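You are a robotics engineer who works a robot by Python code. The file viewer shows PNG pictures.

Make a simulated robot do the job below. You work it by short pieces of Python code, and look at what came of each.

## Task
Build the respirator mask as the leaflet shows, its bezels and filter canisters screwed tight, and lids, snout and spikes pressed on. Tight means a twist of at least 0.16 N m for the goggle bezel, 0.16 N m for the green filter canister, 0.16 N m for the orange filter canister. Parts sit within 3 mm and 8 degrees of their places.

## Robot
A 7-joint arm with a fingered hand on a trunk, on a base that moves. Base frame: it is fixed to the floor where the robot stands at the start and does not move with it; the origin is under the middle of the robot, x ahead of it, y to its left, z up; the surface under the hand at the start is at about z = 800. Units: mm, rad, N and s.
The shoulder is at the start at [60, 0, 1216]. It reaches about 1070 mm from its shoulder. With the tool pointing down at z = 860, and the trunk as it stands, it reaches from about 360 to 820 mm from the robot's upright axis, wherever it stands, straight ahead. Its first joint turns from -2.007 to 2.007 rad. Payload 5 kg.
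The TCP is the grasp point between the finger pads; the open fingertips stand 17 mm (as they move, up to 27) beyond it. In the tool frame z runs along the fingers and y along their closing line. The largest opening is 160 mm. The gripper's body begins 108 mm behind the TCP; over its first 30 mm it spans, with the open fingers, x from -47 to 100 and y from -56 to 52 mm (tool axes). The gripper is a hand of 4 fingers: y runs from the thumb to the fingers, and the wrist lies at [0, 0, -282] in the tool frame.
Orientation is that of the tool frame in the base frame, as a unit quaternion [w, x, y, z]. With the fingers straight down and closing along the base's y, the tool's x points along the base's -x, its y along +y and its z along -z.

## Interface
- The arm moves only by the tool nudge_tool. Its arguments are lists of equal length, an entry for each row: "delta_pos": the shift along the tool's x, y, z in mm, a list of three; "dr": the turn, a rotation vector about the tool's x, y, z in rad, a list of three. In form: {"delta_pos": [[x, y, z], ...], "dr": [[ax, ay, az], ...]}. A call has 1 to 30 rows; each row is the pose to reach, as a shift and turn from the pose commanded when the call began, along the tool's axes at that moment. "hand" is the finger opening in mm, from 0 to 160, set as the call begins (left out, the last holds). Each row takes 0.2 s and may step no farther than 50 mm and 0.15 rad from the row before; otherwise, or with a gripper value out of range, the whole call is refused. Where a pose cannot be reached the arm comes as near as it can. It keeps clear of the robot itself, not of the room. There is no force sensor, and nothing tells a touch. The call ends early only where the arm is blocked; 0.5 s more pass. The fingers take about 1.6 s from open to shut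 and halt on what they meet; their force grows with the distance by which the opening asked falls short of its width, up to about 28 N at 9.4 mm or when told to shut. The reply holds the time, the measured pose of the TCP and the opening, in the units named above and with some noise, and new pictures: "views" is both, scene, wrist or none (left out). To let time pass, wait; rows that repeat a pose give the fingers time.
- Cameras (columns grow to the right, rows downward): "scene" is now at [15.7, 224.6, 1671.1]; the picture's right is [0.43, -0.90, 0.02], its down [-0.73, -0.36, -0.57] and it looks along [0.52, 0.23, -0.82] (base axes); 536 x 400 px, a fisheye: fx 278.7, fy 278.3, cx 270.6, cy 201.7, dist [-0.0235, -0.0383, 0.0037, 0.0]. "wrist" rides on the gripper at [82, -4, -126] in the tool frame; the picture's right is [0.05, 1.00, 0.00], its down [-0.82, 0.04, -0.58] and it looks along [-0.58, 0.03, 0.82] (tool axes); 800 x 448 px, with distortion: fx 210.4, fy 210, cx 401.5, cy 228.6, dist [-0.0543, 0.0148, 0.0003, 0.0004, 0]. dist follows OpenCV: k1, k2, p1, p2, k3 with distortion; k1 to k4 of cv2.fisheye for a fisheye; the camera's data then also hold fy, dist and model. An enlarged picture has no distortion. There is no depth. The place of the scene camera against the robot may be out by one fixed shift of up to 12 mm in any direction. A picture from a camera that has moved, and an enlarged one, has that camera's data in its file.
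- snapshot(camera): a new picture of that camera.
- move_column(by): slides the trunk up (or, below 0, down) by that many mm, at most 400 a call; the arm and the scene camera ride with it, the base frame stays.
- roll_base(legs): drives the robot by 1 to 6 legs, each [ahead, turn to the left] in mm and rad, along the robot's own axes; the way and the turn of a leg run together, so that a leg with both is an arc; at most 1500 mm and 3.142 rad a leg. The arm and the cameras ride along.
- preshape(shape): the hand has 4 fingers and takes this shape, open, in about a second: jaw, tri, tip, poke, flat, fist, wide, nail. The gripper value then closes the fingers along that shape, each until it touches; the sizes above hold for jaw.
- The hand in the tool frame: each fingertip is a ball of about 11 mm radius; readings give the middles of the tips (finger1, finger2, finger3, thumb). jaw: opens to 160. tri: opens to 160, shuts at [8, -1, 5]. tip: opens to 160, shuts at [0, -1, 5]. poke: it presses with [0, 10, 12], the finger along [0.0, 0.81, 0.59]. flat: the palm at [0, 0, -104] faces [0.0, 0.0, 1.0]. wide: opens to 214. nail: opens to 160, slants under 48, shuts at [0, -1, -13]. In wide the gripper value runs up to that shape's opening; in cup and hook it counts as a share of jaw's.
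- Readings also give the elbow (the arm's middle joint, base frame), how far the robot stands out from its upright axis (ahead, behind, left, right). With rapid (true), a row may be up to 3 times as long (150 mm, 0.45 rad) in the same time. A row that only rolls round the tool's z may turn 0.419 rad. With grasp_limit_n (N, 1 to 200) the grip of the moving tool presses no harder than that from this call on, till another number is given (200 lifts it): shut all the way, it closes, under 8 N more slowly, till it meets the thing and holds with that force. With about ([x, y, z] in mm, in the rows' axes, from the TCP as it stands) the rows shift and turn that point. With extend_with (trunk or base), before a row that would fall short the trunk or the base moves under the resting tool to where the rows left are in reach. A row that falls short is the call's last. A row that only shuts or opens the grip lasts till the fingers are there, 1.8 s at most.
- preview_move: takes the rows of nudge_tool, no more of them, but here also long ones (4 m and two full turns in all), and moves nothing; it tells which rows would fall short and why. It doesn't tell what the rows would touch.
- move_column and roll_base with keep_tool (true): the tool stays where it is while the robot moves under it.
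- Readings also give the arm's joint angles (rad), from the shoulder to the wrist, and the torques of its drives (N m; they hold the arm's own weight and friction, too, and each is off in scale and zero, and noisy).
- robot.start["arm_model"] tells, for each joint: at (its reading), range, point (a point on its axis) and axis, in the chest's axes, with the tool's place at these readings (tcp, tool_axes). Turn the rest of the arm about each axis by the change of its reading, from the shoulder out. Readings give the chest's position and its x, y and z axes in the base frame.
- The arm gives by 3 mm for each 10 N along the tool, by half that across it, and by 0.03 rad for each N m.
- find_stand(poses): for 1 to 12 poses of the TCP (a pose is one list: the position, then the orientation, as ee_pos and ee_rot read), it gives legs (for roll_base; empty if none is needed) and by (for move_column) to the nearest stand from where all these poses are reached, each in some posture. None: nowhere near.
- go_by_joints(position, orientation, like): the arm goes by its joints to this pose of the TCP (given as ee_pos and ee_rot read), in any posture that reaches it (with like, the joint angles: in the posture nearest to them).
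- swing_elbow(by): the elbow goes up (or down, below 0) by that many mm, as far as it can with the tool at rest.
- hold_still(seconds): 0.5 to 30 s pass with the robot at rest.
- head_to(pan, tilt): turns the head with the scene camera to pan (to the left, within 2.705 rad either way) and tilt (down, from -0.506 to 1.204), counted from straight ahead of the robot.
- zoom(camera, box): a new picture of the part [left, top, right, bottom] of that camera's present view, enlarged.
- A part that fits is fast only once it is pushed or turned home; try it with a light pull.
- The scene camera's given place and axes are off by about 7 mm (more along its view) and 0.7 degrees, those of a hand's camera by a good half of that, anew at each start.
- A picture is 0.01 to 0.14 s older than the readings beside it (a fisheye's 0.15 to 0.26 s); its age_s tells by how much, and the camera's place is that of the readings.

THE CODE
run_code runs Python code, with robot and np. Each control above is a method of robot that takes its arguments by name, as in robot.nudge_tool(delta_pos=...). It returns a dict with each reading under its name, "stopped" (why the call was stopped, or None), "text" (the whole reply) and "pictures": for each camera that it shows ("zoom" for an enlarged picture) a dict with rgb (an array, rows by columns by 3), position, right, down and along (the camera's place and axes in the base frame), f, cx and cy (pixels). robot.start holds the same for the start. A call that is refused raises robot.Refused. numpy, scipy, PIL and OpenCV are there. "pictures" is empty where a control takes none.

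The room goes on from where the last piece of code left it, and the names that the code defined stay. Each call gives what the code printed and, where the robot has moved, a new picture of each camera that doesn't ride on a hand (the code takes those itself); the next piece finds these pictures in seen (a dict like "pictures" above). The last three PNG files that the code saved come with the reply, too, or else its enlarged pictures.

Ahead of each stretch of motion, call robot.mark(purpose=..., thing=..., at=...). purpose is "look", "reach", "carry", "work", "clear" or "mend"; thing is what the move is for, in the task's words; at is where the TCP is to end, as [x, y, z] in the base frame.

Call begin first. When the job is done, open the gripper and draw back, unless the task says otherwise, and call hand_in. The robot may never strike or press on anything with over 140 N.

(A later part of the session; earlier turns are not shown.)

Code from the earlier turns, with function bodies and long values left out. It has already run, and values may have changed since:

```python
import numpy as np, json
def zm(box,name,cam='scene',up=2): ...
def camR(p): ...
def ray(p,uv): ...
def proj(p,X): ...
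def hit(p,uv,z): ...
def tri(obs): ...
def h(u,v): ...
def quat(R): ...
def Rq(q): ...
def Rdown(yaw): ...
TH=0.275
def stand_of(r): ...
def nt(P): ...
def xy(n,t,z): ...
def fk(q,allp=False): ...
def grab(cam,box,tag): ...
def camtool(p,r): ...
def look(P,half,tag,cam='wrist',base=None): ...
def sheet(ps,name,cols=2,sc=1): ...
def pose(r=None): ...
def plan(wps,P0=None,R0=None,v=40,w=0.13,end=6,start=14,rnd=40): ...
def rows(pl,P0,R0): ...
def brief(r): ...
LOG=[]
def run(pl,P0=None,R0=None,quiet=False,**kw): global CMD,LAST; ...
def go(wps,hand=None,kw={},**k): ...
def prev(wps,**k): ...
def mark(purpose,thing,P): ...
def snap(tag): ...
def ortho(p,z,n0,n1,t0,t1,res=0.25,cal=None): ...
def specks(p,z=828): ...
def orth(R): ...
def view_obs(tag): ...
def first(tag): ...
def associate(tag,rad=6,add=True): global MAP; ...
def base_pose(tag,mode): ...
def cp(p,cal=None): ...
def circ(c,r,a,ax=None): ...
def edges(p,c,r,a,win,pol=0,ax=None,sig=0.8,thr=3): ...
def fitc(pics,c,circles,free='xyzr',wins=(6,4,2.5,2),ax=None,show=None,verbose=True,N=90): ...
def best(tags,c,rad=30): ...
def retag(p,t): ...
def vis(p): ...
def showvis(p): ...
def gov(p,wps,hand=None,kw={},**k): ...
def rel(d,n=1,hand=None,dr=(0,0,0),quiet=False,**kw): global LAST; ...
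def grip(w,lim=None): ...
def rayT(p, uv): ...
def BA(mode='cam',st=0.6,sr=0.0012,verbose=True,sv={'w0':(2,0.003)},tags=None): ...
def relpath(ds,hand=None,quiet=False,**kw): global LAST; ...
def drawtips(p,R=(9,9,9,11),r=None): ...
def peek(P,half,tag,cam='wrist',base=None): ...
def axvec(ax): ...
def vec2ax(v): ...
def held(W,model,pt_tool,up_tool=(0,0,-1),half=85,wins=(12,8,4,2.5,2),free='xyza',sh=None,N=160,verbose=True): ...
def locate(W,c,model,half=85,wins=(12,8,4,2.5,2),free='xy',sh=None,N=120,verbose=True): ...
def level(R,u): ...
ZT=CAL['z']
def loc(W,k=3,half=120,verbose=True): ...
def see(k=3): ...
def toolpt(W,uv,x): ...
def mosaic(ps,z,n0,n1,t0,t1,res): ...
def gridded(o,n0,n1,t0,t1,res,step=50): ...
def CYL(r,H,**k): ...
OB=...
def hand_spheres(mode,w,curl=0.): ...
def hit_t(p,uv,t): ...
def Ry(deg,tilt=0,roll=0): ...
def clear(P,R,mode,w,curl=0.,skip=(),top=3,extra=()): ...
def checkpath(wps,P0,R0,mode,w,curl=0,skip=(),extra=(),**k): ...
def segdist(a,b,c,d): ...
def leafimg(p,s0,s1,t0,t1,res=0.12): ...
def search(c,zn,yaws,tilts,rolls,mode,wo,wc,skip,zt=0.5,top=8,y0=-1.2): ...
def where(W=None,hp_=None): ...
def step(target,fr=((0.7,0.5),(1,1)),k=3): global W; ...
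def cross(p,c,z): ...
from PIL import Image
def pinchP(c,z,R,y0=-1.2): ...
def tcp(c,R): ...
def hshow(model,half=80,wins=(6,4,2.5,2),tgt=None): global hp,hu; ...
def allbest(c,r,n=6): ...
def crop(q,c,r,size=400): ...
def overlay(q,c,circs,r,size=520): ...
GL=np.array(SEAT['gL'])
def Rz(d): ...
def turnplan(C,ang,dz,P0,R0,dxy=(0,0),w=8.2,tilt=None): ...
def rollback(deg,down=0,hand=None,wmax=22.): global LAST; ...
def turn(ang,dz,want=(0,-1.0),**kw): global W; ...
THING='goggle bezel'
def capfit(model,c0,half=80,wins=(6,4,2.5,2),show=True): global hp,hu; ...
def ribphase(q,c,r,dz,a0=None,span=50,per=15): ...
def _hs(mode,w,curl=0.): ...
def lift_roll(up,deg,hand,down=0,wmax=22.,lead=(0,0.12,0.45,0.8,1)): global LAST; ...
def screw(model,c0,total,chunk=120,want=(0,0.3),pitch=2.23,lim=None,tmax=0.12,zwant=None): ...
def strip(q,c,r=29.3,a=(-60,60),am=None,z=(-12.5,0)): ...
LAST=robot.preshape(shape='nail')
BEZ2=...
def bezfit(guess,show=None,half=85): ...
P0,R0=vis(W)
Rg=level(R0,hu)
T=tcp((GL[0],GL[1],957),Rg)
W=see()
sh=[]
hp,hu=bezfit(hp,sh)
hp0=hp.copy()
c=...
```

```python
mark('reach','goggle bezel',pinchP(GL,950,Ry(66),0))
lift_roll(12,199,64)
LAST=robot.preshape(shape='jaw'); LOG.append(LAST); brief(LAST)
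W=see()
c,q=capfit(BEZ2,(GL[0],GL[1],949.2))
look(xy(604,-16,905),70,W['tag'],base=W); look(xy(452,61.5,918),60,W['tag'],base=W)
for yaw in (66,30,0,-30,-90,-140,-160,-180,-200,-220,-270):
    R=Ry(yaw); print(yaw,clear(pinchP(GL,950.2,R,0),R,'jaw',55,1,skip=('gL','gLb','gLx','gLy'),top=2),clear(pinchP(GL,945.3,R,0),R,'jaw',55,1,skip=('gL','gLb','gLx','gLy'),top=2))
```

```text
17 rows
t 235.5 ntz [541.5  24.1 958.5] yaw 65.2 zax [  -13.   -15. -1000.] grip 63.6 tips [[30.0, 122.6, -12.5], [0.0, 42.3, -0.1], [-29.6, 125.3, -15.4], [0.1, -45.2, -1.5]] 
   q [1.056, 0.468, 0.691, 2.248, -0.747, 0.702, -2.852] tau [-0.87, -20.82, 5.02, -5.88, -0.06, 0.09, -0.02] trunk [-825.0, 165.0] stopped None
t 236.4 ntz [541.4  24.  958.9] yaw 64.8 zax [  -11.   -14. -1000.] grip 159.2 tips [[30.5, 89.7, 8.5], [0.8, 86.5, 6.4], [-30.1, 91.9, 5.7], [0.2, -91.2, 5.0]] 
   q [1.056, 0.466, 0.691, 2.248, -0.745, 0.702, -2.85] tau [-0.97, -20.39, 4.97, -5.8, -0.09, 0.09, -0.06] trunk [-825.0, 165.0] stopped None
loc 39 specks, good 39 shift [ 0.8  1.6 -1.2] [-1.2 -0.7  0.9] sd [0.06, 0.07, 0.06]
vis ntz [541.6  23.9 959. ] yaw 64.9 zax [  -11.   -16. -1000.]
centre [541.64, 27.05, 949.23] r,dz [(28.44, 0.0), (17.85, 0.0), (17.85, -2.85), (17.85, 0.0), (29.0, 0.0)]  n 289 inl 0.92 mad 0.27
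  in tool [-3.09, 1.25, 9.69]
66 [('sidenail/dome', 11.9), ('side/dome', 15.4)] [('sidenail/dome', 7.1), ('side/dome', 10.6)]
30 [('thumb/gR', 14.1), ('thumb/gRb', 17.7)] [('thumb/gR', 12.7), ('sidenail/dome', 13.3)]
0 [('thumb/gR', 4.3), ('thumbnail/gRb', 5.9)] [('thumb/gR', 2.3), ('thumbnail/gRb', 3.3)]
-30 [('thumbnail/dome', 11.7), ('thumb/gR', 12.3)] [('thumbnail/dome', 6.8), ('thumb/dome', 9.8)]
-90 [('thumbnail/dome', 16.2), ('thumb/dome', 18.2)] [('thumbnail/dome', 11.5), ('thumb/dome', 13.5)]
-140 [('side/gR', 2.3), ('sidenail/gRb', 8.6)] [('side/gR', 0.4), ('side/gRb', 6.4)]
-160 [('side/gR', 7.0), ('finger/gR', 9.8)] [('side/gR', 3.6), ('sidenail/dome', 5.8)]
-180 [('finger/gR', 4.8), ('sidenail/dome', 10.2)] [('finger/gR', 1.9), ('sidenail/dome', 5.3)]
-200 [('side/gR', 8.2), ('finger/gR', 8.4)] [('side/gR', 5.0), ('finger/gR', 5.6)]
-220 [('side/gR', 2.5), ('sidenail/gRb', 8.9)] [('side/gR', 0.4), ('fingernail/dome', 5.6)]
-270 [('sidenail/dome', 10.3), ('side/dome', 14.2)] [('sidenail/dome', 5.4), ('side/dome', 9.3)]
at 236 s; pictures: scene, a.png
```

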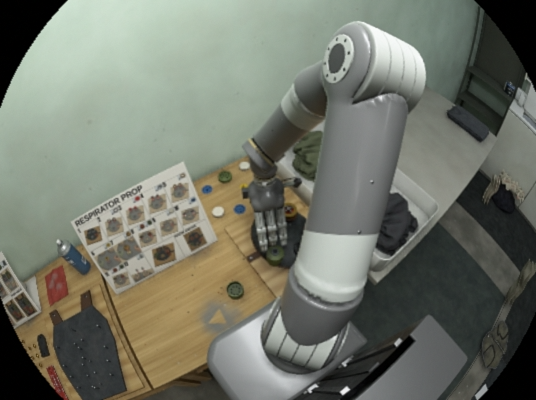

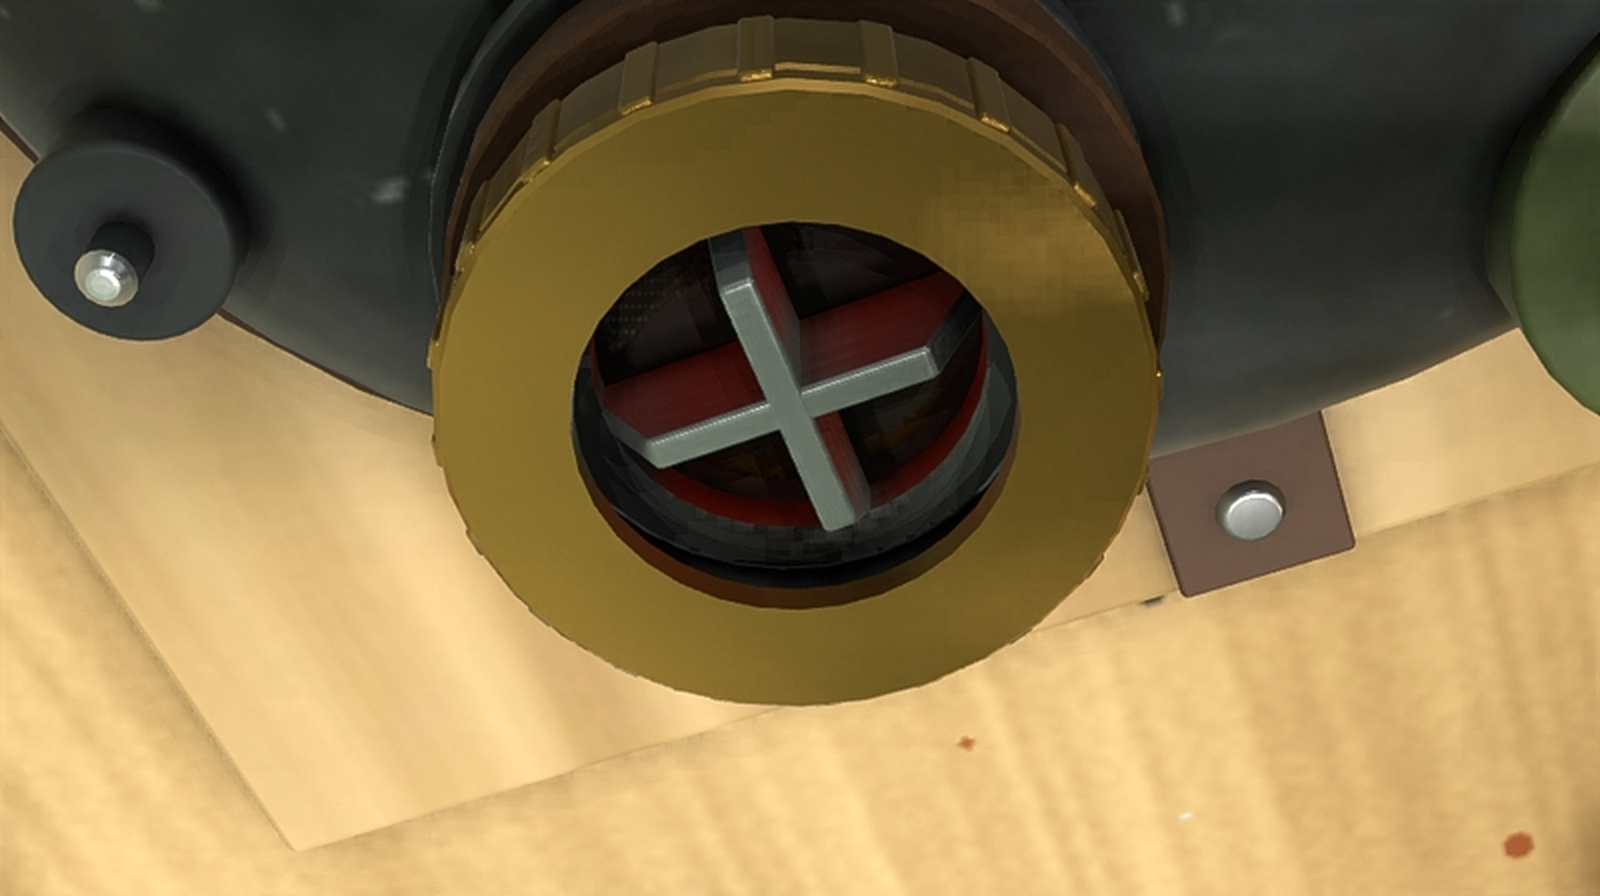

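```python
R=Ry(66)
gov(W,[(pinchP(GL,951.0,R,0),R)],hand=66,v=2.2,start=1.5,end=2)
grip(0,6.5)
W=see()
c,q=capfit(BEZ2,(GL[0],GL[1],949.2),half=100)
if np.hypot(hp[0],hp[1])<2.5 and abs(hp[2]-1.8)<1.6:
    c=screw(BEZ2,(GL[0],GL[1],949.2),345,chunk=115,want=(0,0))
print(LAST['elbow'])
```

```text
t 237.9 ntz [542.4  27.1 950.4] yaw 65.9 zax [   -8.     3. -1000.] grip 83.9 tips [[30.0, 45.8, 6.4], [-0.1, 45.8, 7.1], [-29.2, 46.9, 6.2], [0.8, -59.9, 4.0]] 
   q [1.061, 0.49, 0.693, 2.25, -0.747, 0.682, -2.862] tau [-1.2, -19.99, 4.43, -5.87, -0.22, 0.03, -0.02] trunk [-825.0, 165.0] stopped None
t 239.8 ntz [542.   27.  950.6] yaw 65.9 zax [   -8.     3. -1000.] grip 42.5 tips [[30.4, 24.4, 6.3], [0.5, 39.3, 7.9], [-30.0, 21.0, 7.0], [-0.1, -40.6, 5.1]] 
   q [1.061, 0.489, 0.693, 2.25, -0.745, 0.684, -2.862] tau [-1.24, -20.77, 4.96, -6.05, -0.2, -0.22, -0.07] trunk [-825.0, 165.0] stopped None
loc 28 specks, good 28 shift [ 0.7 -0.1 -0.8] [-0.3  0.5 -0.3] sd [0.06, 0.09, 0.09]
vis ntz [541.3  27.8 951.3] yaw 65.9 zax [   -8.     3. -1000.]
centre [541.63, 27.03, 949.15] r,dz [(28.44, 0.0), (17.85, 0.0), (17.85, -2.85), (17.85, 0.0), (29.0, 0.0)]  n 289 inl 0.93 mad 0.25
  in tool [0.6, -0.64, 2.1]
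t 243.3 ntz [541.5  26.6 950.4] yaw -49.3 zax [    9.    11. -1000.] grip 42.7 tips [[30.0, 23.0, 6.8], [-0.6, 38.1, 5.9], [-29.7, 20.2, 6.0], [0.5, -39.5, 4.6]] 
   q [0.679, 0.401, 0.25, 2.255, -0.326, 0.579, -1.18] tau [-1.72, -21.92, 2.7, -5.88, 0.1, -0.05, -0.07] trunk [-825.0, 165.0] stopped None
loc 9 specks, good 9 shift [-0.9 -2.4 -0.8] [-1.1 -0.7  2.5] sd [0.11, 0.13, 0.16]
vis ntz [543.   27.1 949.9] yaw -49.0 zax [    6.     8. -1000.]
centre [541.85, 27.14, 948.62] r,dz [(28.44, 0.0), (17.85, 0.0), (17.85, -2.85), (17.85, 0.0), (29.0, 0.0)]  n 274 inl 0.91 mad 0.18
  in tool [0.82, -0.82, 1.23]
== done 115 top 948.62 tau7 -0.07
t 246.9 ntz [540.6  26.5 949.7] yaw -164.4 zax [    2.   -14. -1000.] grip 42.9 tips [[30.0, 23.0, 6.8], [-0.6, 38.1, 5.9], [-29.7, 20.2, 6.0], [0.5, -39.5, 4.6]] 
   q [0.229, 0.398, -0.23, 2.265, 0.024, 0.562, 0.536] tau [-2.58, -22.04, 1.18, -7.32, 0.36, -0.6, 0.0] trunk [-825.0, 165.0] stopped None
loc 27 specks, good 27 shift [-1.6  0.2  0.2] [ 0.5 -0.2  1.5] sd [0.11, 0.08, 0.03]
vis ntz [541.6  26.1 949.2] yaw -164.1 zax [    4.   -12. -1000.]
centre [541.77, 26.78, 947.69] r,dz [(28.44, 0.0), (17.85, 0.0), (17.85, -2.85), (17.85, 0.0), (29.0, 0.0)]  n 279 inl 0.95 mad 0.23
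  in tool [0.32, -0.64, 1.5]
== done 230 top 947.69 tau7 0.0
t 250.4 ntz [541.1  26.7 950.5] yaw 80.7 zax [   -7.     0. -1000.] grip 43.0 tips [[30.0, 23.0, 6.8], [-0.6, 38.1, 5.9], [-29.7, 20.2, 6.0], [0.5, -39.5, 4.6]] 
   q [-0.232, 0.518, -0.754, 2.251, 0.457, 0.696, 2.093] tau [-1.24, -19.5, -2.44, -5.3, 0.06, -0.04, 0.0] trunk [-825.0, 165.0] stopped None
loc 19 specks, good 19 shift [0.2 1.8 1.1] [-0.2  1.7  0.9] sd [0.07, 0.11, 0.1]
vis ntz [541.5  27.7 949. ] yaw 80.8 zax [   -8.    -2. -1000.]
centre [541.73, 27.1, 947.5] r,dz [(28.44, 0.0), (17.85, 0.0), (17.85, -2.85), (17.85, 0.0), (29.0, 0.0)]  n 289 inl 0.94 mad 0.23
  in tool [0.6, -0.33, 1.51]
== done 345 top 947.50 tau7 0.0
[323.3, 330.0, 1538.3]
at 251 s; pictures: scene, a.png
```

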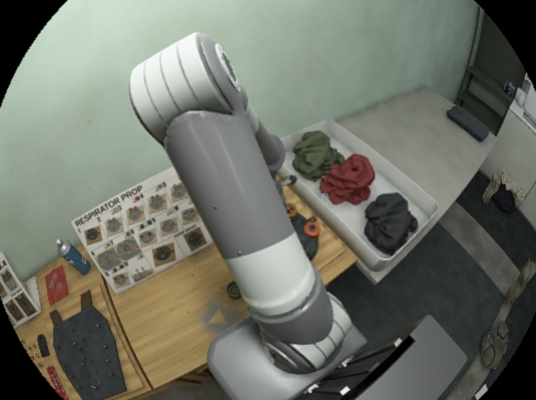

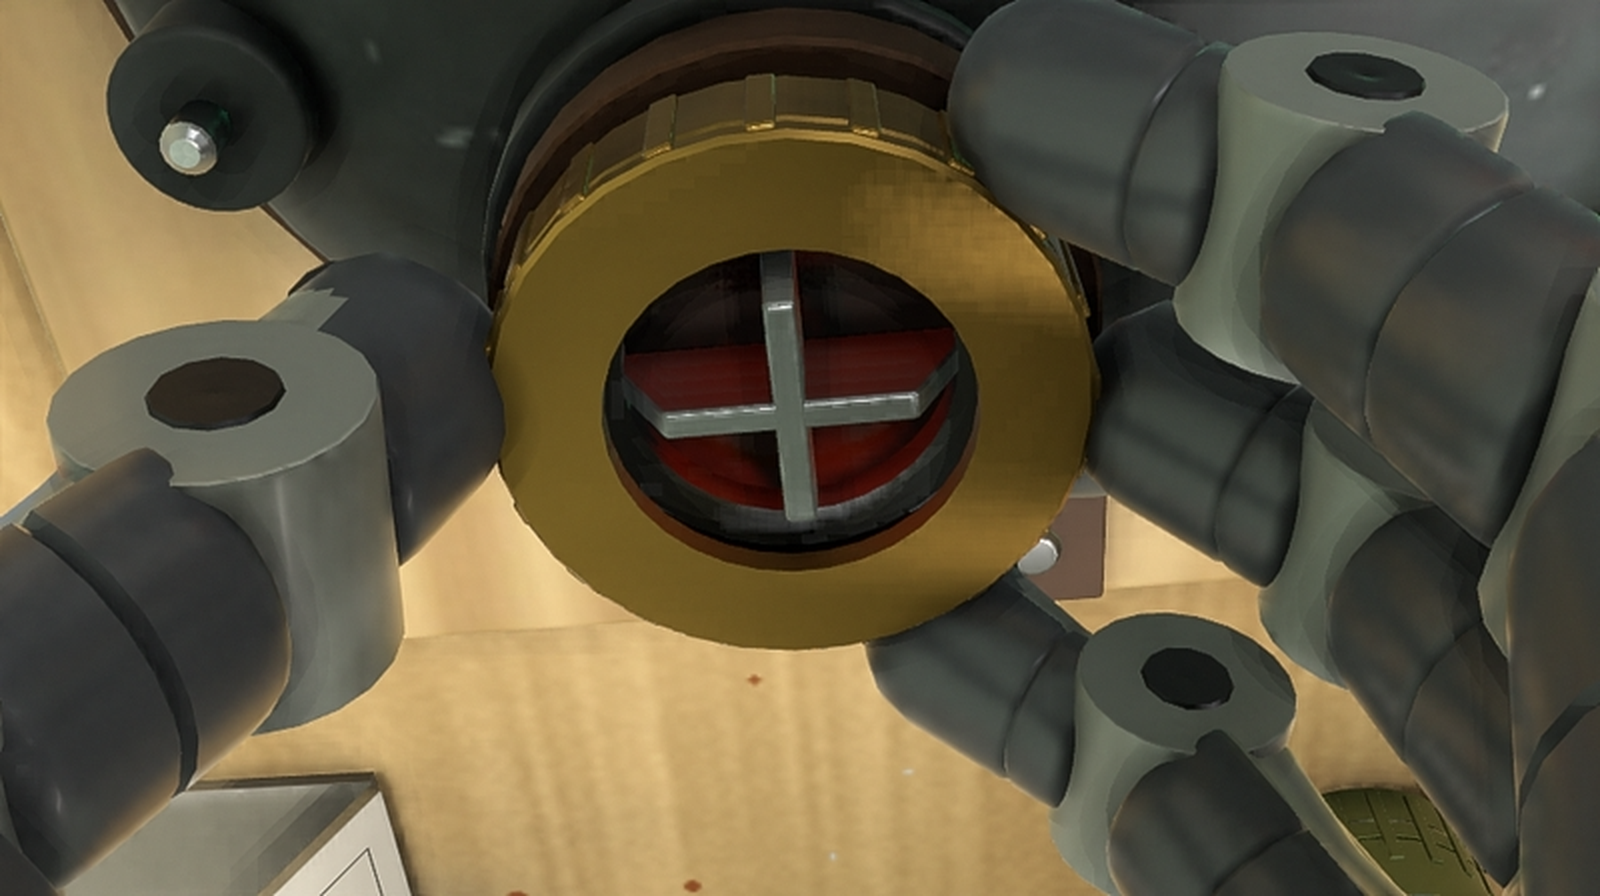

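```python
def restroke(model,c,deg,up,opening,zgrip,lim,y0=0.0):
    """let go, lift, roll back, come down upright on the cap and grip"""
    global W
    P,R=vis(W); yaw=np.degrees(np.arctan2(-R[0,1],R[1,1])-TH)+deg; R=Ry(yaw)
    mark('reach',THING,pinchP(c,c[2]+zgrip,R,y0))
    lift_roll(up,deg,opening)
    W=see()
    gov(W,[(pinchP(c,c[2]+zgrip,R,y0),R)],v=8,start=5,end=3)
    grip(0,lim); W=see()
    return capfit(model,c,half=100)
c,q=restroke(BEZ2,np.array([GL[0],GL[1],947.3]),345,20,63,1.8,6.5)
if np.hypot(hp[0],hp[1])<2.5 and abs(hp[2]-1.8)<1.8:
    c=screw(BEZ2,(GL[0],GL[1],947.3),345,chunk=115,want=(0,0))
print(LAST['elbow'])
```

```text
23 rows
t 256.6 ntz [542.6  27.  967.7] yaw 66.1 zax [   -8.    -2. -1000.] grip 63.8 tips [[29.5, 41.7, 5.9], [0.1, 42.8, 5.9], [-29.2, 41.4, 6.2], [-0.1, -44.5, 4.1]] 
   q [1.03, 0.431, 0.658, 2.246, -0.654, 0.705, -2.955] tau [-1.41, -19.49, 4.02, -6.41, -0.04, 0.11, -0.03] trunk [-825.0, 165.0] stopped None
loc 41 specks, good 41 shift [-0.4  0.1  0.3] [-1.   1.7  1.3] sd [0.07, 0.09, 0.09]
vis ntz [542.3  27.2 967.8] yaw 66.2 zax [   -8.    -2. -1000.]
t 257.8 ntz [541.7  27.9 950.9] yaw 65.5 zax [   -3.     5. -1000.] grip 63.8 tips [[29.5, 41.7, 5.9], [0.1, 42.8, 5.9], [-29.2, 41.4, 6.2], [-0.1, -44.5, 4.1]] 
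   q [1.051, 0.485, 0.677, 2.251, -0.728, 0.672, -2.868] tau [-1.36, -20.36, 4.74, -5.39, -0.18, -0.03, -0.02] trunk [-825.0, 165.0] stopped None
t 258.9 ntz [541.9  28.  950.9] yaw 65.5 zax [   -3.     5. -1000.] grip 50.3 tips [[30.1, 29.0, 5.8], [0.3, 37.8, 6.5], [-30.4, 30.2, 6.0], [0.2, -39.9, 3.9]] 
   q [1.051, 0.485, 0.677, 2.251, -0.728, 0.672, -2.866] tau [-1.13, -20.27, 4.84, -5.53, -0.13, -0.06, -0.05] trunk [-825.0, 165.0] stopped None
loc 28 specks, good 28 shift [ 0.5  0.6 -0.7] [-1.3 -0.6 -0.5] sd [0.07, 0.08, 0.08]
vis ntz [542.1  27.5 950. ] yaw 65.5 zax [   -3.     5. -1000.]
centre [541.67, 27.0, 947.34] r,dz [(28.44, 0.0), (17.85, 0.0), (17.85, -2.85), (17.85, 0.0), (29.0, 0.0)]  n 287 inl 0.95 mad 0.22
  in tool [0.65, 0.12, 2.65]
t 262.4 ntz [541.5  27.  949.4] yaw -49.5 zax [    8.    -3. -1000.] grip 44.0 tips [[29.8, 22.1, 5.5], [0.6, 36.8, 6.1], [-29.9, 21.5, 5.6], [-0.1, -39.2, 3.5]] 
   q [0.646, 0.396, 0.222, 2.264, -0.326, 0.567, -1.161] tau [-1.36, -20.77, 2.17, -4.75, 0.06, 0.22, -0.09] trunk [-825.0, 165.0] stopped None
loc 9 specks, good 9 shift [-0.7  0.1  0.9] [-0.1 -0.3  3.6] sd [0.11, 0.13, 0.16]
vis ntz [542.   27.8 948.5] yaw -49.3 zax [    5.    -4. -1000.]
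centre [541.82, 27.12, 946.72] r,dz [(28.44, 0.0), (17.85, 0.0), (17.85, -2.85), (17.85, 0.0), (29.0, 0.0)]  n 291 inl 0.93 mad 0.18
  in tool [-0.41, -0.61, 1.81]
== done 115 top 946.72 tau7 -0.09
t 265.8 ntz [541.5  26.7 949.5] yaw -164.7 zax [   -2.    -6. -1000.] grip 43.5 tips [[30.3, 21.0, 5.9], [0.6, 36.8, 6.1], [-29.8, 22.2, 5.5], [-0.7, -39.3, 4.9]] 
   q [0.188, 0.405, -0.278, 2.258, 0.065, 0.583, 0.492] tau [-0.64, -21.39, -0.46, -3.95, -0.08, 0.61, 0.01] trunk [-825.0, 165.0] stopped None
loc 21 specks, good 21 shift [-2.   1.  -0.1] [-0.3 -0.2 -0.2] sd [0.09, 0.07, 0.03]
vis ntz [542.4  26.5 948.6] yaw -164.4 zax [   -3.    -4. -1000.]
centre [541.79, 26.84, 945.89] r,dz [(28.44, 0.0), (17.85, 0.0), (17.85, -2.85), (17.85, 0.0), (29.0, 0.0)]  n 268 inl 0.93 mad 0.21
  in tool [-0.44, -0.51, 2.74]
== done 230 top 945.89 tau7 0.01
t 269.4 ntz [540.7  26.7 948.6] yaw 80.6 zax [   -0.    12. -1000.] grip 44.2 tips [[30.3, 21.0, 5.9], [0.6, 36.8, 6.1], [-29.8, 22.2, 5.5], [-0.7, -39.3, 4.9]] 
   q [-0.22, 0.517, -0.756, 2.253, 0.478, 0.703, 2.059] tau [-1.19, -19.12, -2.48, -4.7, -0.13, 0.01, 0.04] trunk [-825.0, 165.0] stopped None
loc 36 specks, good 36 shift [-0.5 -0.1 -0.8] [1.2 0.1 1. ] sd [0.06, 0.07, 0.07]
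vis ntz [540.6  26.3 948.4] yaw 80.7 zax [   -0.    12. -1000.]
centre [541.66, 27.0, 945.49] r,dz [(28.44, 0.0), (17.85, 0.0), (17.85, -2.85), (17.85, 0.0), (29.0, 0.0)]  n 282 inl 0.94 mad 0.22
  in tool [-0.85, -0.93, 2.94]
== done 345 top 945.49 tau7 0.04
[322.2, 325.7, 1535.9]
at 269 s; pictures: scene, a.png
```

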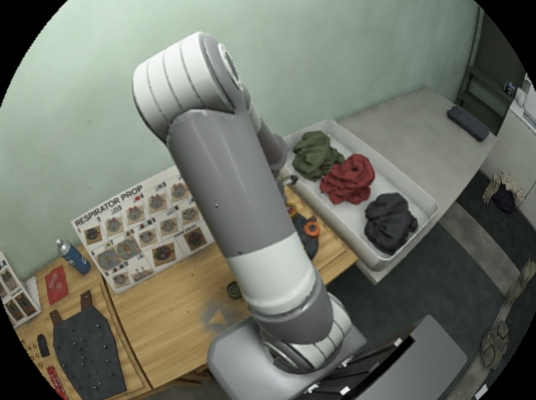

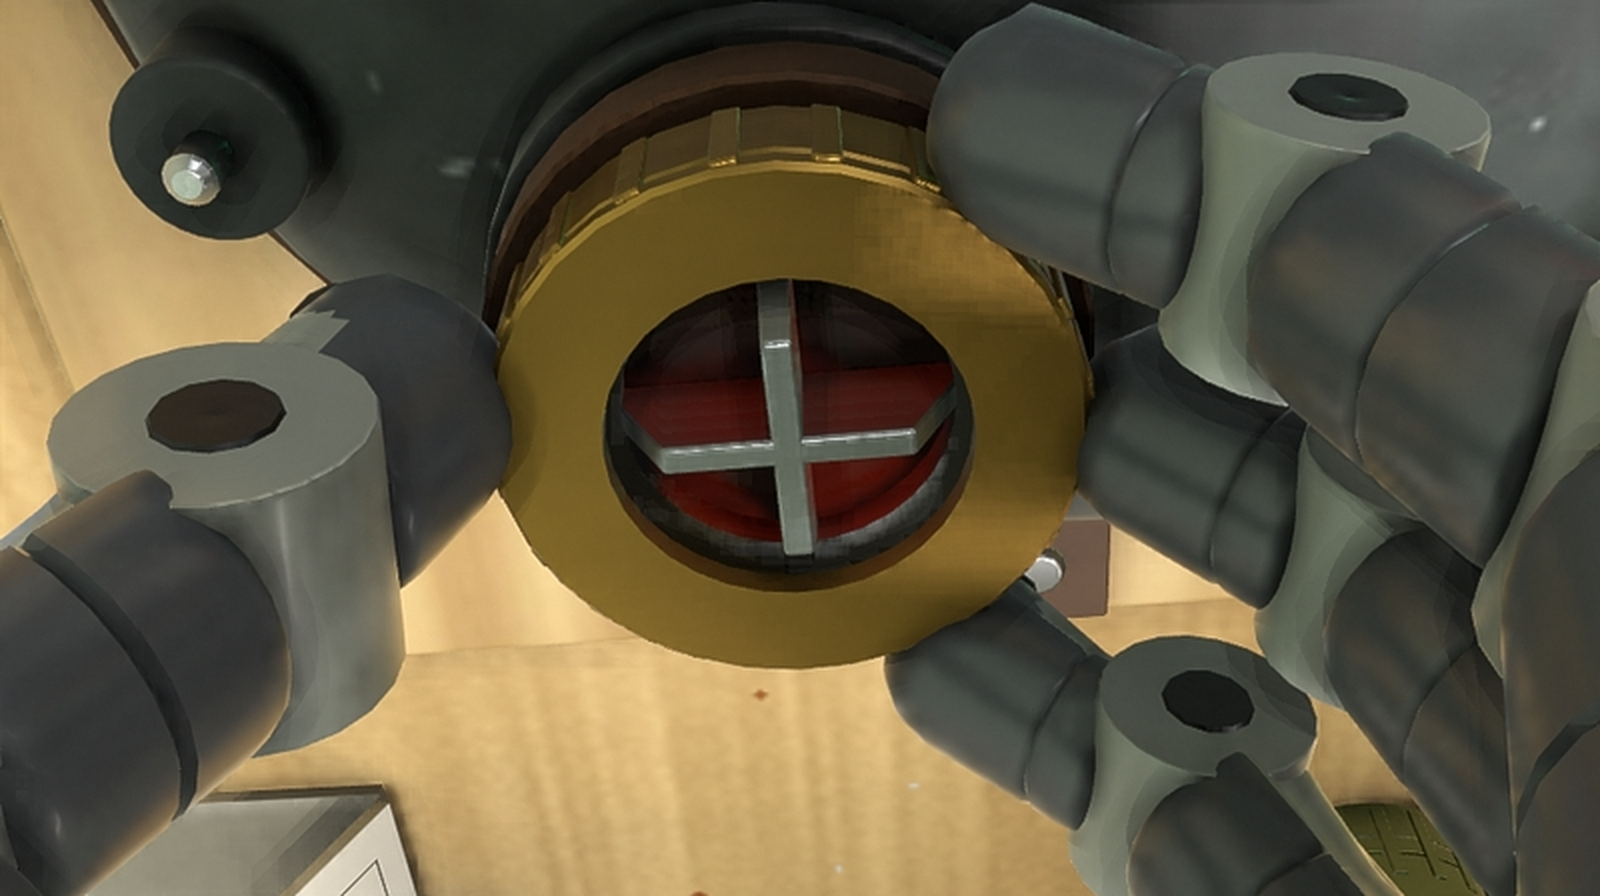

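```python
c,q=restroke(BEZ2,np.array([GL[0],GL[1],945.3]),345,20,63,1.0,7.5)
if np.hypot(hp[0],hp[1])<2.5 and abs(hp[2]-1.5)<2:
    c=screw(BEZ2,(GL[0],GL[1],945.3),202,chunk=101,want=(0,0))
print(LAST['elbow'])
```

```text
23 rows
t 275.3 ntz [541.3  25.6 967.5] yaw 65.8 zax [   -3.     1. -1000.] grip 63.9 tips [[29.5, 41.8, 6.0], [-0.4, 41.9, 5.7], [-30.2, 41.8, 6.6], [-1.2, -45.6, 4.4]] 
   q [1.04, 0.428, 0.661, 2.25, -0.646, 0.696, -2.957] tau [-0.58, -19.35, 4.13, -5.81, -0.21, -0.06, -0.08] trunk [-825.0, 165.0] stopped None
loc 35 specks, good 35 shift [ 0.2  1.6 -0.6] [-0.7  1.9 -1.4] sd [0.07, 0.09, 0.09]
vis ntz [541.3  26.3 967.9] yaw 65.7 zax [   -2.     1. -1000.]
t 276.6 ntz [540.   28.2 946.9] yaw 65.5 zax [   -3.     1. -1000.] grip 63.9 tips [[29.5, 41.8, 6.0], [-0.4, 41.9, 5.7], [-30.2, 41.8, 6.6], [-1.2, -45.6, 4.4]] 
   q [1.056, 0.496, 0.681, 2.257, -0.754, 0.661, -2.841] tau [-1.25, -21.01, 4.73, -5.38, -0.18, -0.01, 0.0] trunk [-825.0, 165.0] stopped None
t 277.7 ntz [540.   27.9 947.1] yaw 65.5 zax [   -3.     1. -1000.] grip 50.3 tips [[28.4, 30.1, 5.9], [-0.3, 38.9, 5.8], [-29.5, 28.9, 5.9], [0.4, -40.9, 3.6]] 
   q [1.056, 0.494, 0.681, 2.257, -0.754, 0.661, -2.841] tau [-1.13, -20.72, 4.93, -5.19, -0.1, 0.02, -0.02] trunk [-825.0, 165.0] stopped None
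loc 29 specks, good 29 shift [-0.3  1.1 -0.4] [0.2 0.  0.2] sd [0.06, 0.09, 0.09]
vis ntz [540.6  26.4 946. ] yaw 65.6 zax [   -1.     1. -1000.]
centre [541.62, 27.0, 945.45] r,dz [(28.44, 0.0), (17.85, 0.0), (17.85, -2.85), (17.85, 0.0), (29.0, 0.0)]  n 293 inl 0.94 mad 0.17
  in tool [-1.02, -0.7, 0.53]
t 281.0 ntz [540.   27.8 945.2] yaw -35.7 zax [   -1.     7. -1000.] grip 41.8 tips [[30.2, 18.8, 5.9], [-0.2, 36.4, 5.2], [-29.9, 22.3, 7.1], [0.4, -38.8, 4.4]] 
   q [0.71, 0.414, 0.291, 2.258, -0.382, 0.578, -1.36] tau [-1.73, -22.19, 3.32, -7.56, 0.21, -0.7, -0.04] trunk [-825.0, 165.0] stopped None
loc 13 specks, good 13 shift [-0.8 -1.4 -0.1] [0.9 2.  1.6] sd [0.15, 0.13, 0.16]
vis ntz [541.1  28.9 945.2] yaw -35.4 zax [   -3.     6. -1000.]
centre [541.8, 27.11, 944.97] r,dz [(28.44, 0.0), (17.85, 0.0), (17.85, -2.85), (17.85, 0.0), (29.0, 0.0)]  n 284 inl 0.93 mad 0.19
  in tool [-1.65, -1.06, 0.21]
== done 101 top 944.97 tau7 -0.04
t 284.3 ntz [543.2  26.7 944.9] yaw -136.3 zax [   10.     2. -1000.] grip 42.0 tips [[29.7, 17.7, 6.6], [-0.2, 36.4, 5.2], [-29.8, 22.3, 5.9], [0.4, -38.8, 4.4]] 
   q [0.323, 0.401, -0.136, 2.26, -0.01, 0.555, 0.072] tau [1.05, -22.53, -2.15, -5.88, -0.46, -0.4, 0.25] trunk [-825.0, 165.0] stopped None
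loc 20 specks, good 20 shift [-0.5  1.2  0.2] [ 0.3 -1.7  1.6] sd [0.08, 0.08, 0.02]
vis ntz [544.1  27.2 945. ] yaw -136.2 zax [    9.     4. -1000.]
centre [540.69, 25.7, 942.34] r,dz [(28.44, 0.0), (17.85, 0.0), (17.85, -2.85), (17.85, 0.0), (29.0, 0.0)]  n 254 inl 0.84 mad 0.25
  in tool [-3.5, -1.25, 2.62]
== done 202 top 942.34 tau7 0.25
[303.8, 234.3, 1555.0]
at 284 s; pictures: scene, a.png
```

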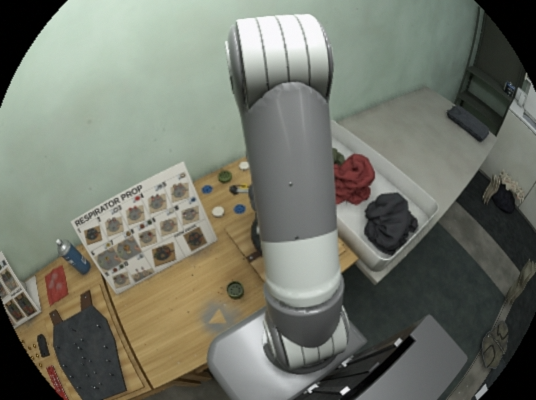

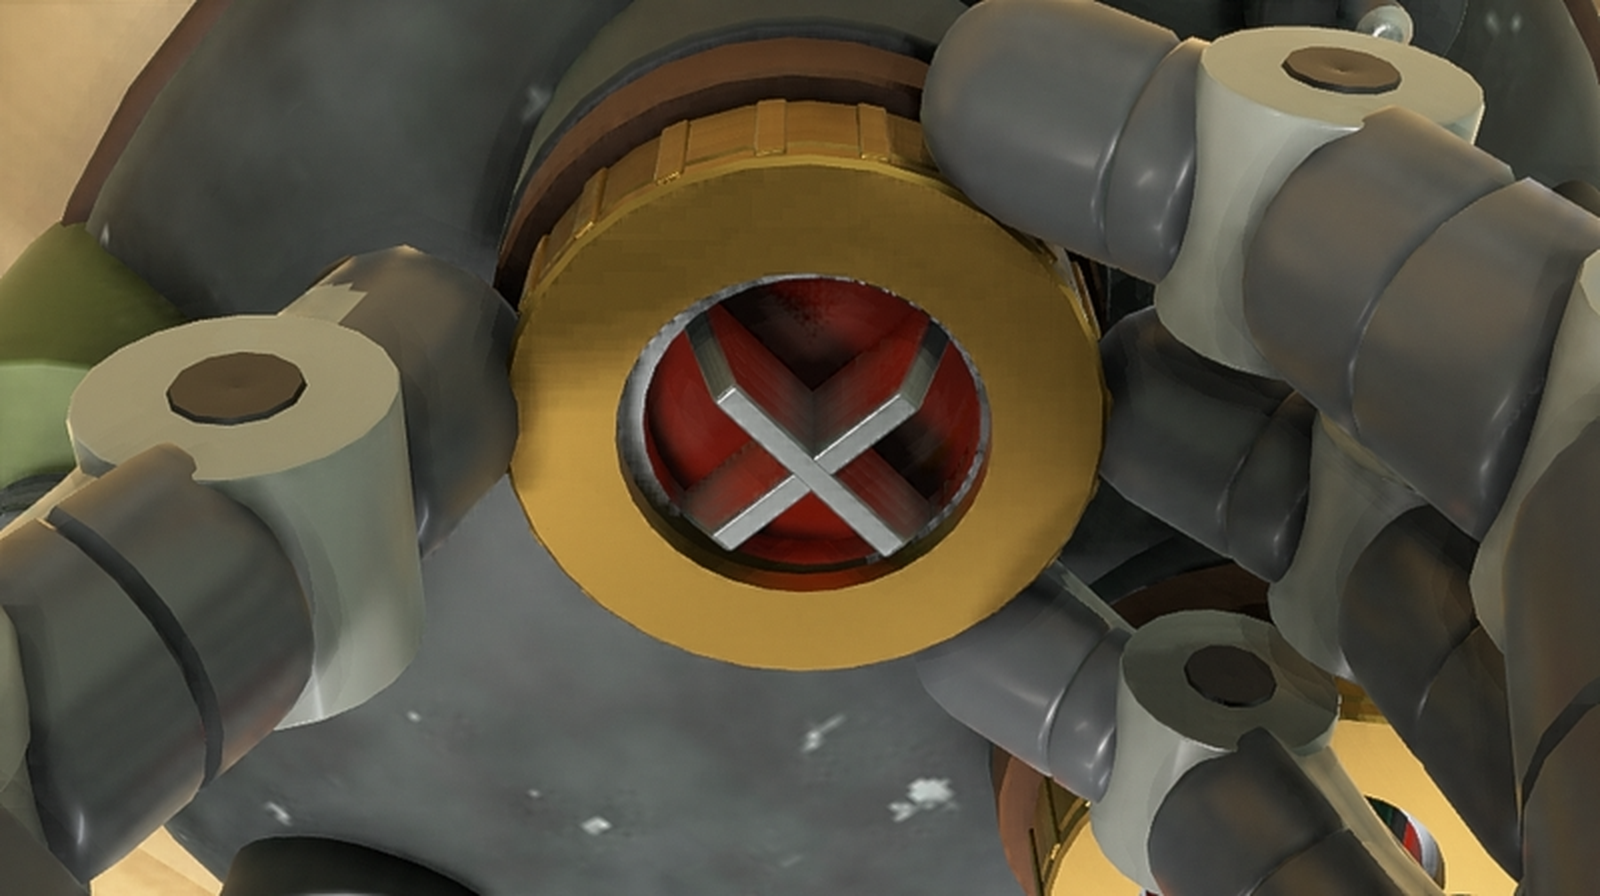

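```python
P,R=vis(W); hp,hu=bezfit(R.T@(xy(GL[0],GL[1],944.1)-P),half=100); cA=where(); print(cA)
qA=cp(peek(xy(*cA),100,W['tag'],base=W)); s0,am=strip(qA,np.array([GL[0],GL[1],944.1]))
turn(-12,0.0,want=(-0.5,-0.5),grasp_limit_n=9)
P,R=vis(W); hp,hu=bezfit(R.T@(xy(GL[0],GL[1],944.1)-P),half=100); cB=where(); print(cB)
qB=cp(peek(xy(*cB),100,W['tag'],base=W)); s1,_=strip(qB,np.array([GL[0],GL[1],944.1]),am=am)
sheet([s0,s1],'b.png',1,1.6)
Image.fromarray(qB['rgb']).resize((1600,896),Image.LANCZOS).save('a.png')
```

```text
centre [541.94, 27.02, 944.59] r,dz [(28.44, 0.0), (17.85, 0.0), (17.85, -2.85), (17.85, 0.0), (29.0, 0.0)] tilt deg [-0.1 -0.1] n 323 inl 0.94 mad 0.23
[297, 272, 262, 262, 262, 261, 261, 261, 260, 257, 170, 147, 145, 144, 143] in tool [-1.66, -1.33, 0.39] [0.007, 0.003, -1.0]
[541.9  27.  944.6]
t 285.2 ntz [541.8  26.8 943.7] yaw -148.0 zax [    8.    -3. -1000.] grip 42.1 tips [[29.7, 17.7, 6.6], [-0.2, 36.4, 5.2], [-29.8, 22.3, 5.9], [0.4, -38.8, 4.4]] 
   q [0.272, 0.405, -0.192, 2.262, 0.03, 0.553, 0.243] tau [0.96, -21.41, -2.55, -6.22, -0.38, -0.38, 0.31] trunk [-825.0, 165.0] stopped None
loc 25 specks, good 25 shift [-0.4 -0.5  0.2] [ 0.5 -0.3 -0.6] sd [0.08, 0.08, 0.02]
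vis ntz [543.6  26.6 944.9] yaw -148.0 zax [   10.    -1. -1000.]
centre [541.85, 26.91, 944.34] r,dz [(28.44, 0.0), (17.85, 0.0), (17.85, -2.85), (17.85, 0.0), (29.0, 0.0)] tilt deg [-0.2  0.1] n 312 inl 0.94 mad 0.26
[285, 285, 285, 285, 285, 285, 285, 285, 284, 239, 147, 128, 128, 125, 124] in tool [-1.29, -1.16, 0.5] [0.006, 0.003, -1.0]
[541.8  26.9 944.3]
at 285 s; pictures: scene, b.png, a.png
```

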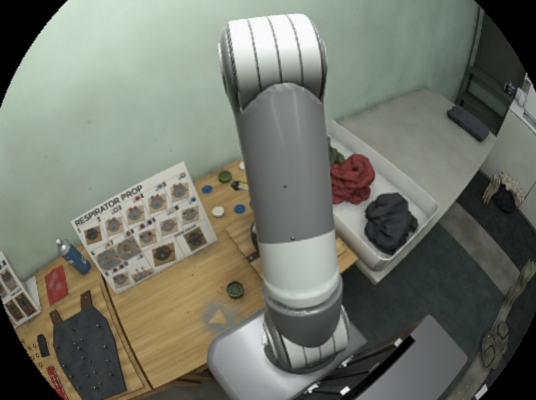

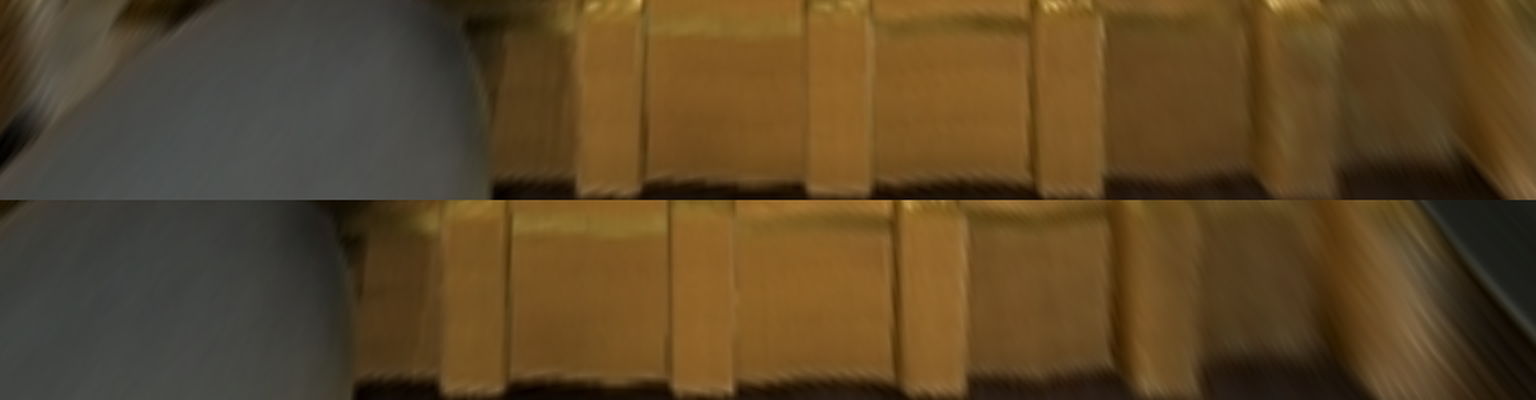

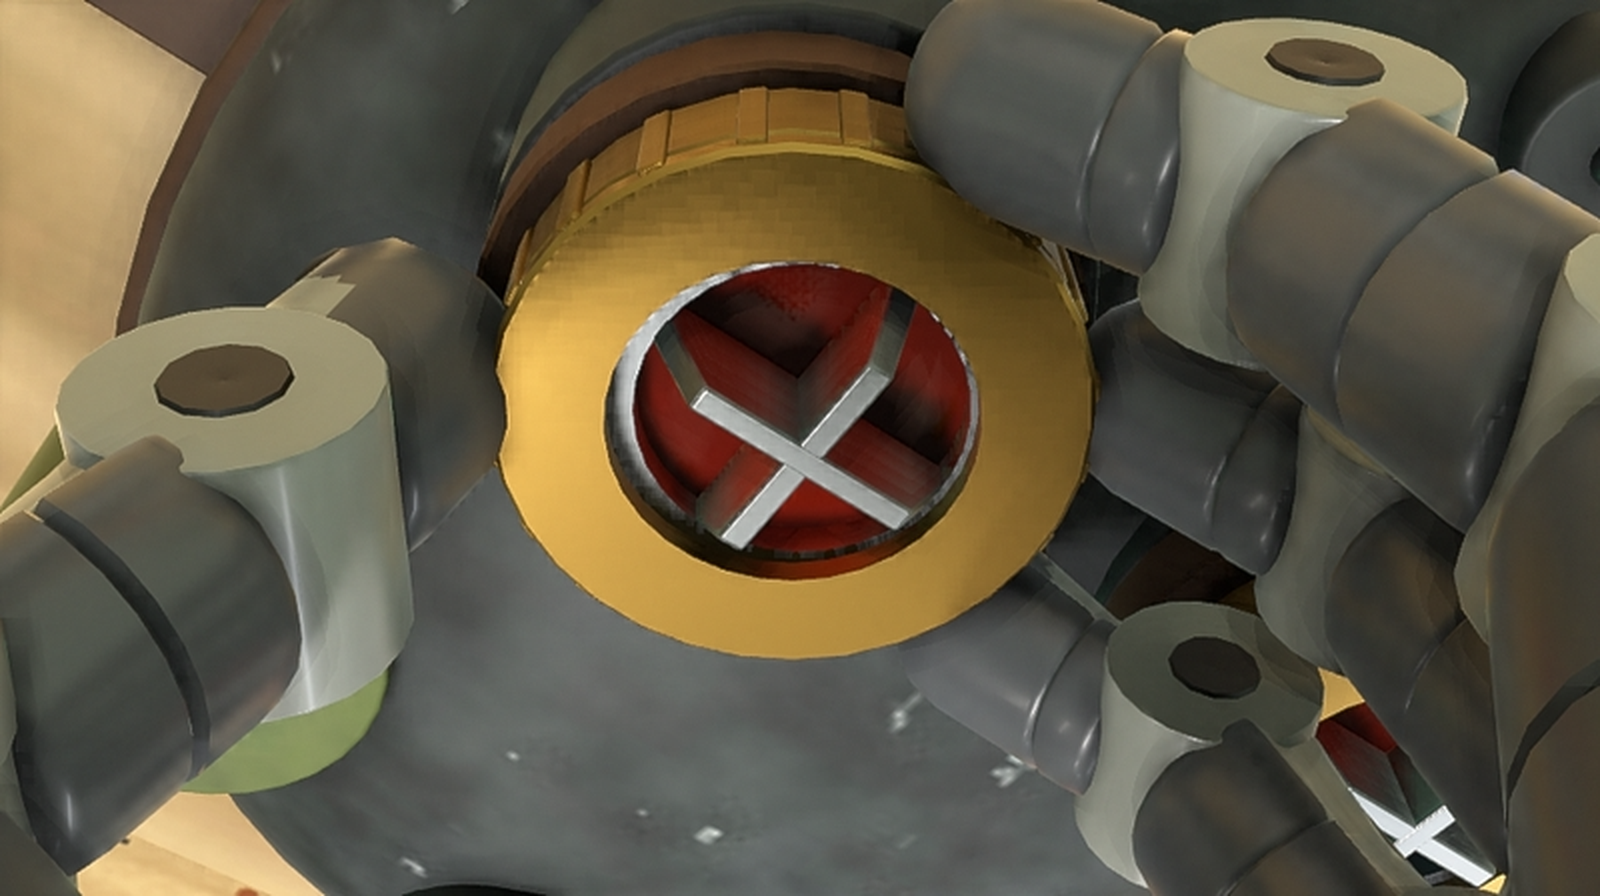

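```python
turn(-15,0.0,want=(-0.3,-0.8))
P,R=vis(W); hp,hu=bezfit(R.T@(xy(GL[0],GL[1],944.1)-P),half=100); cC=where(); print(cC)
qC=cp(peek(xy(*cC),100,W['tag'],base=W)); s2,_=strip(qC,np.array([GL[0],GL[1],944.1]),am=am)
sheet([s0,s1,s2],'b.png',1,1.6)
```

```text
t 286.2 ntz [542.5  25.4 945.4] yaw -163.0 zax [   16.    -8. -1000.] grip 42.1 tips [[29.9, 16.6, 5.3], [-0.1, 36.8, 5.7], [-29.5, 23.7, 7.4], [0.4, -38.8, 4.4]] 
   q [0.213, 0.407, -0.257, 2.267, 0.091, 0.548, 0.45] tau [2.25, -20.85, -4.12, -3.67, -0.9, 0.11, 0.2] trunk [-825.0, 165.0] stopped None
loc 26 specks, good 26 shift [-0.5  0.4  1. ] [ 0.7 -1.3  0.4] sd [0.1, 0.05, 0.02]
vis ntz [544.2  26.1 945. ] yaw -162.8 zax [   17.    -3. -1000.]
centre [541.86, 26.84, 944.32] r,dz [(28.44, 0.0), (17.85, 0.0), (17.85, -2.85), (17.85, 0.0), (29.0, 0.0)] tilt deg [-0.2  0. ] n 317 inl 0.95 mad 0.20
[300, 300, 300, 300, 300, 250, 250, 250, 250, 250, 246, 136, 134, 131, 131] in tool [-2.03, -1.4, 0.68] [0.012, 0.006, -1.0]
[541.9  26.8 944.3]
at 286 s; pictures: scene, b.png
```

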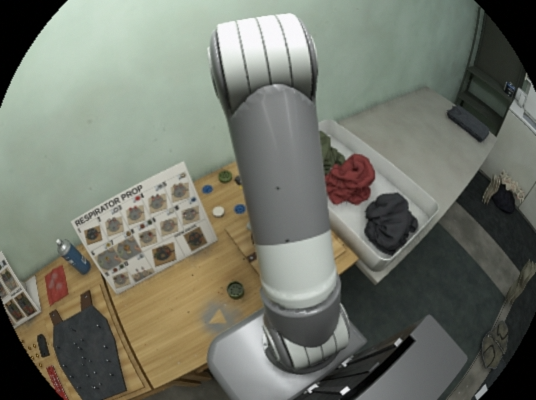

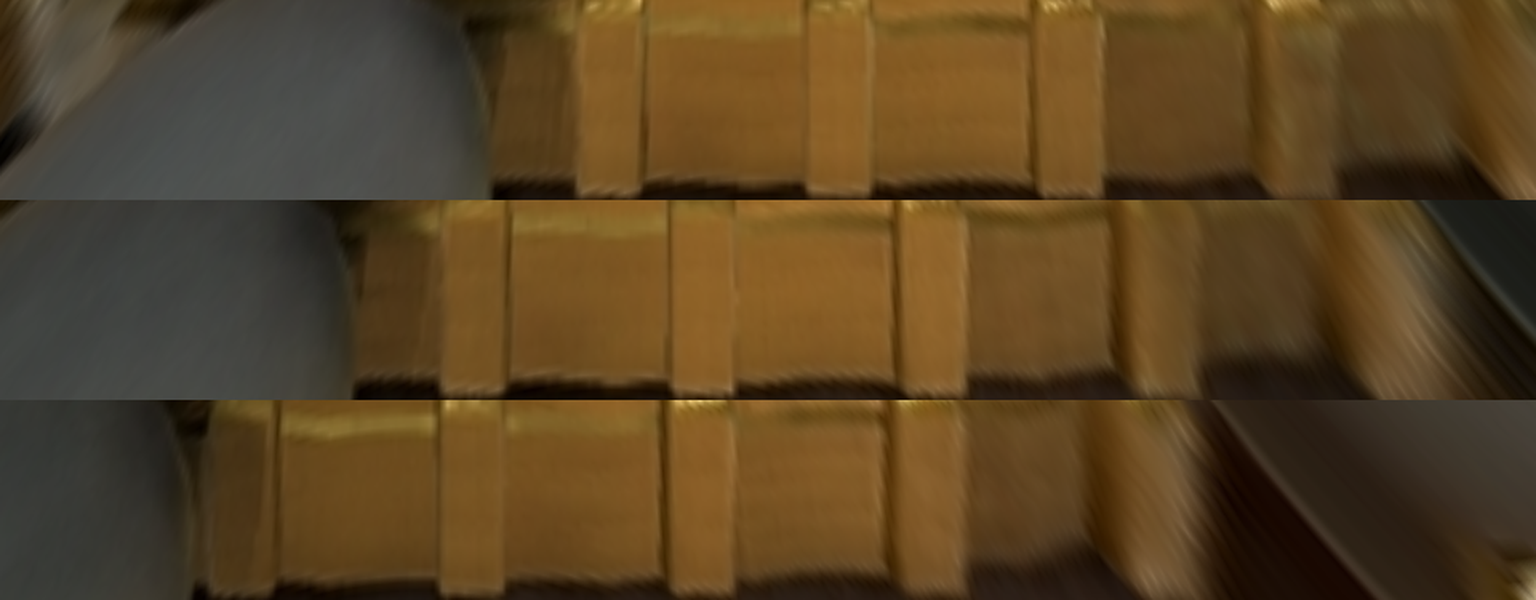

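```python
OB['gL']=[GL[0],GL[1],29.4,944.3]; OB.pop('gLy',None)
V0=np.array([792,-43,ZT+11])
look(xy(792,-43,ZT+6),40,W['tag'],base=W)
o=allbest((792,-43,ZT+5),17,8); print([(round(s),t,nt(q['position']).round().tolist()) for s,t,q in o])
qs=[q for s,t,q in o][:4]
sheet([overlay(q,(792,-43,ZT+5),[(16.5,ZT+1.5),(6.5,ZT+11),(3.2,ZT+11)],19) for q in qs],'a.png',4,0.8)
```

```text
[(430, 'w35', [765.0, -18.0, 988.0]), (153, 'w3', [720.0, -12.0, 1024.0]), (146, 'w5', [718.0, -11.0, 988.0]), (95, 'w2', [634.0, -10.0, 1140.0]), (82, 'w1', [531.0, -13.0, 1290.0]), (72, 'w13', [462.0, 14.0, 1092.0])]
at 286 s; pictures: a.png
```

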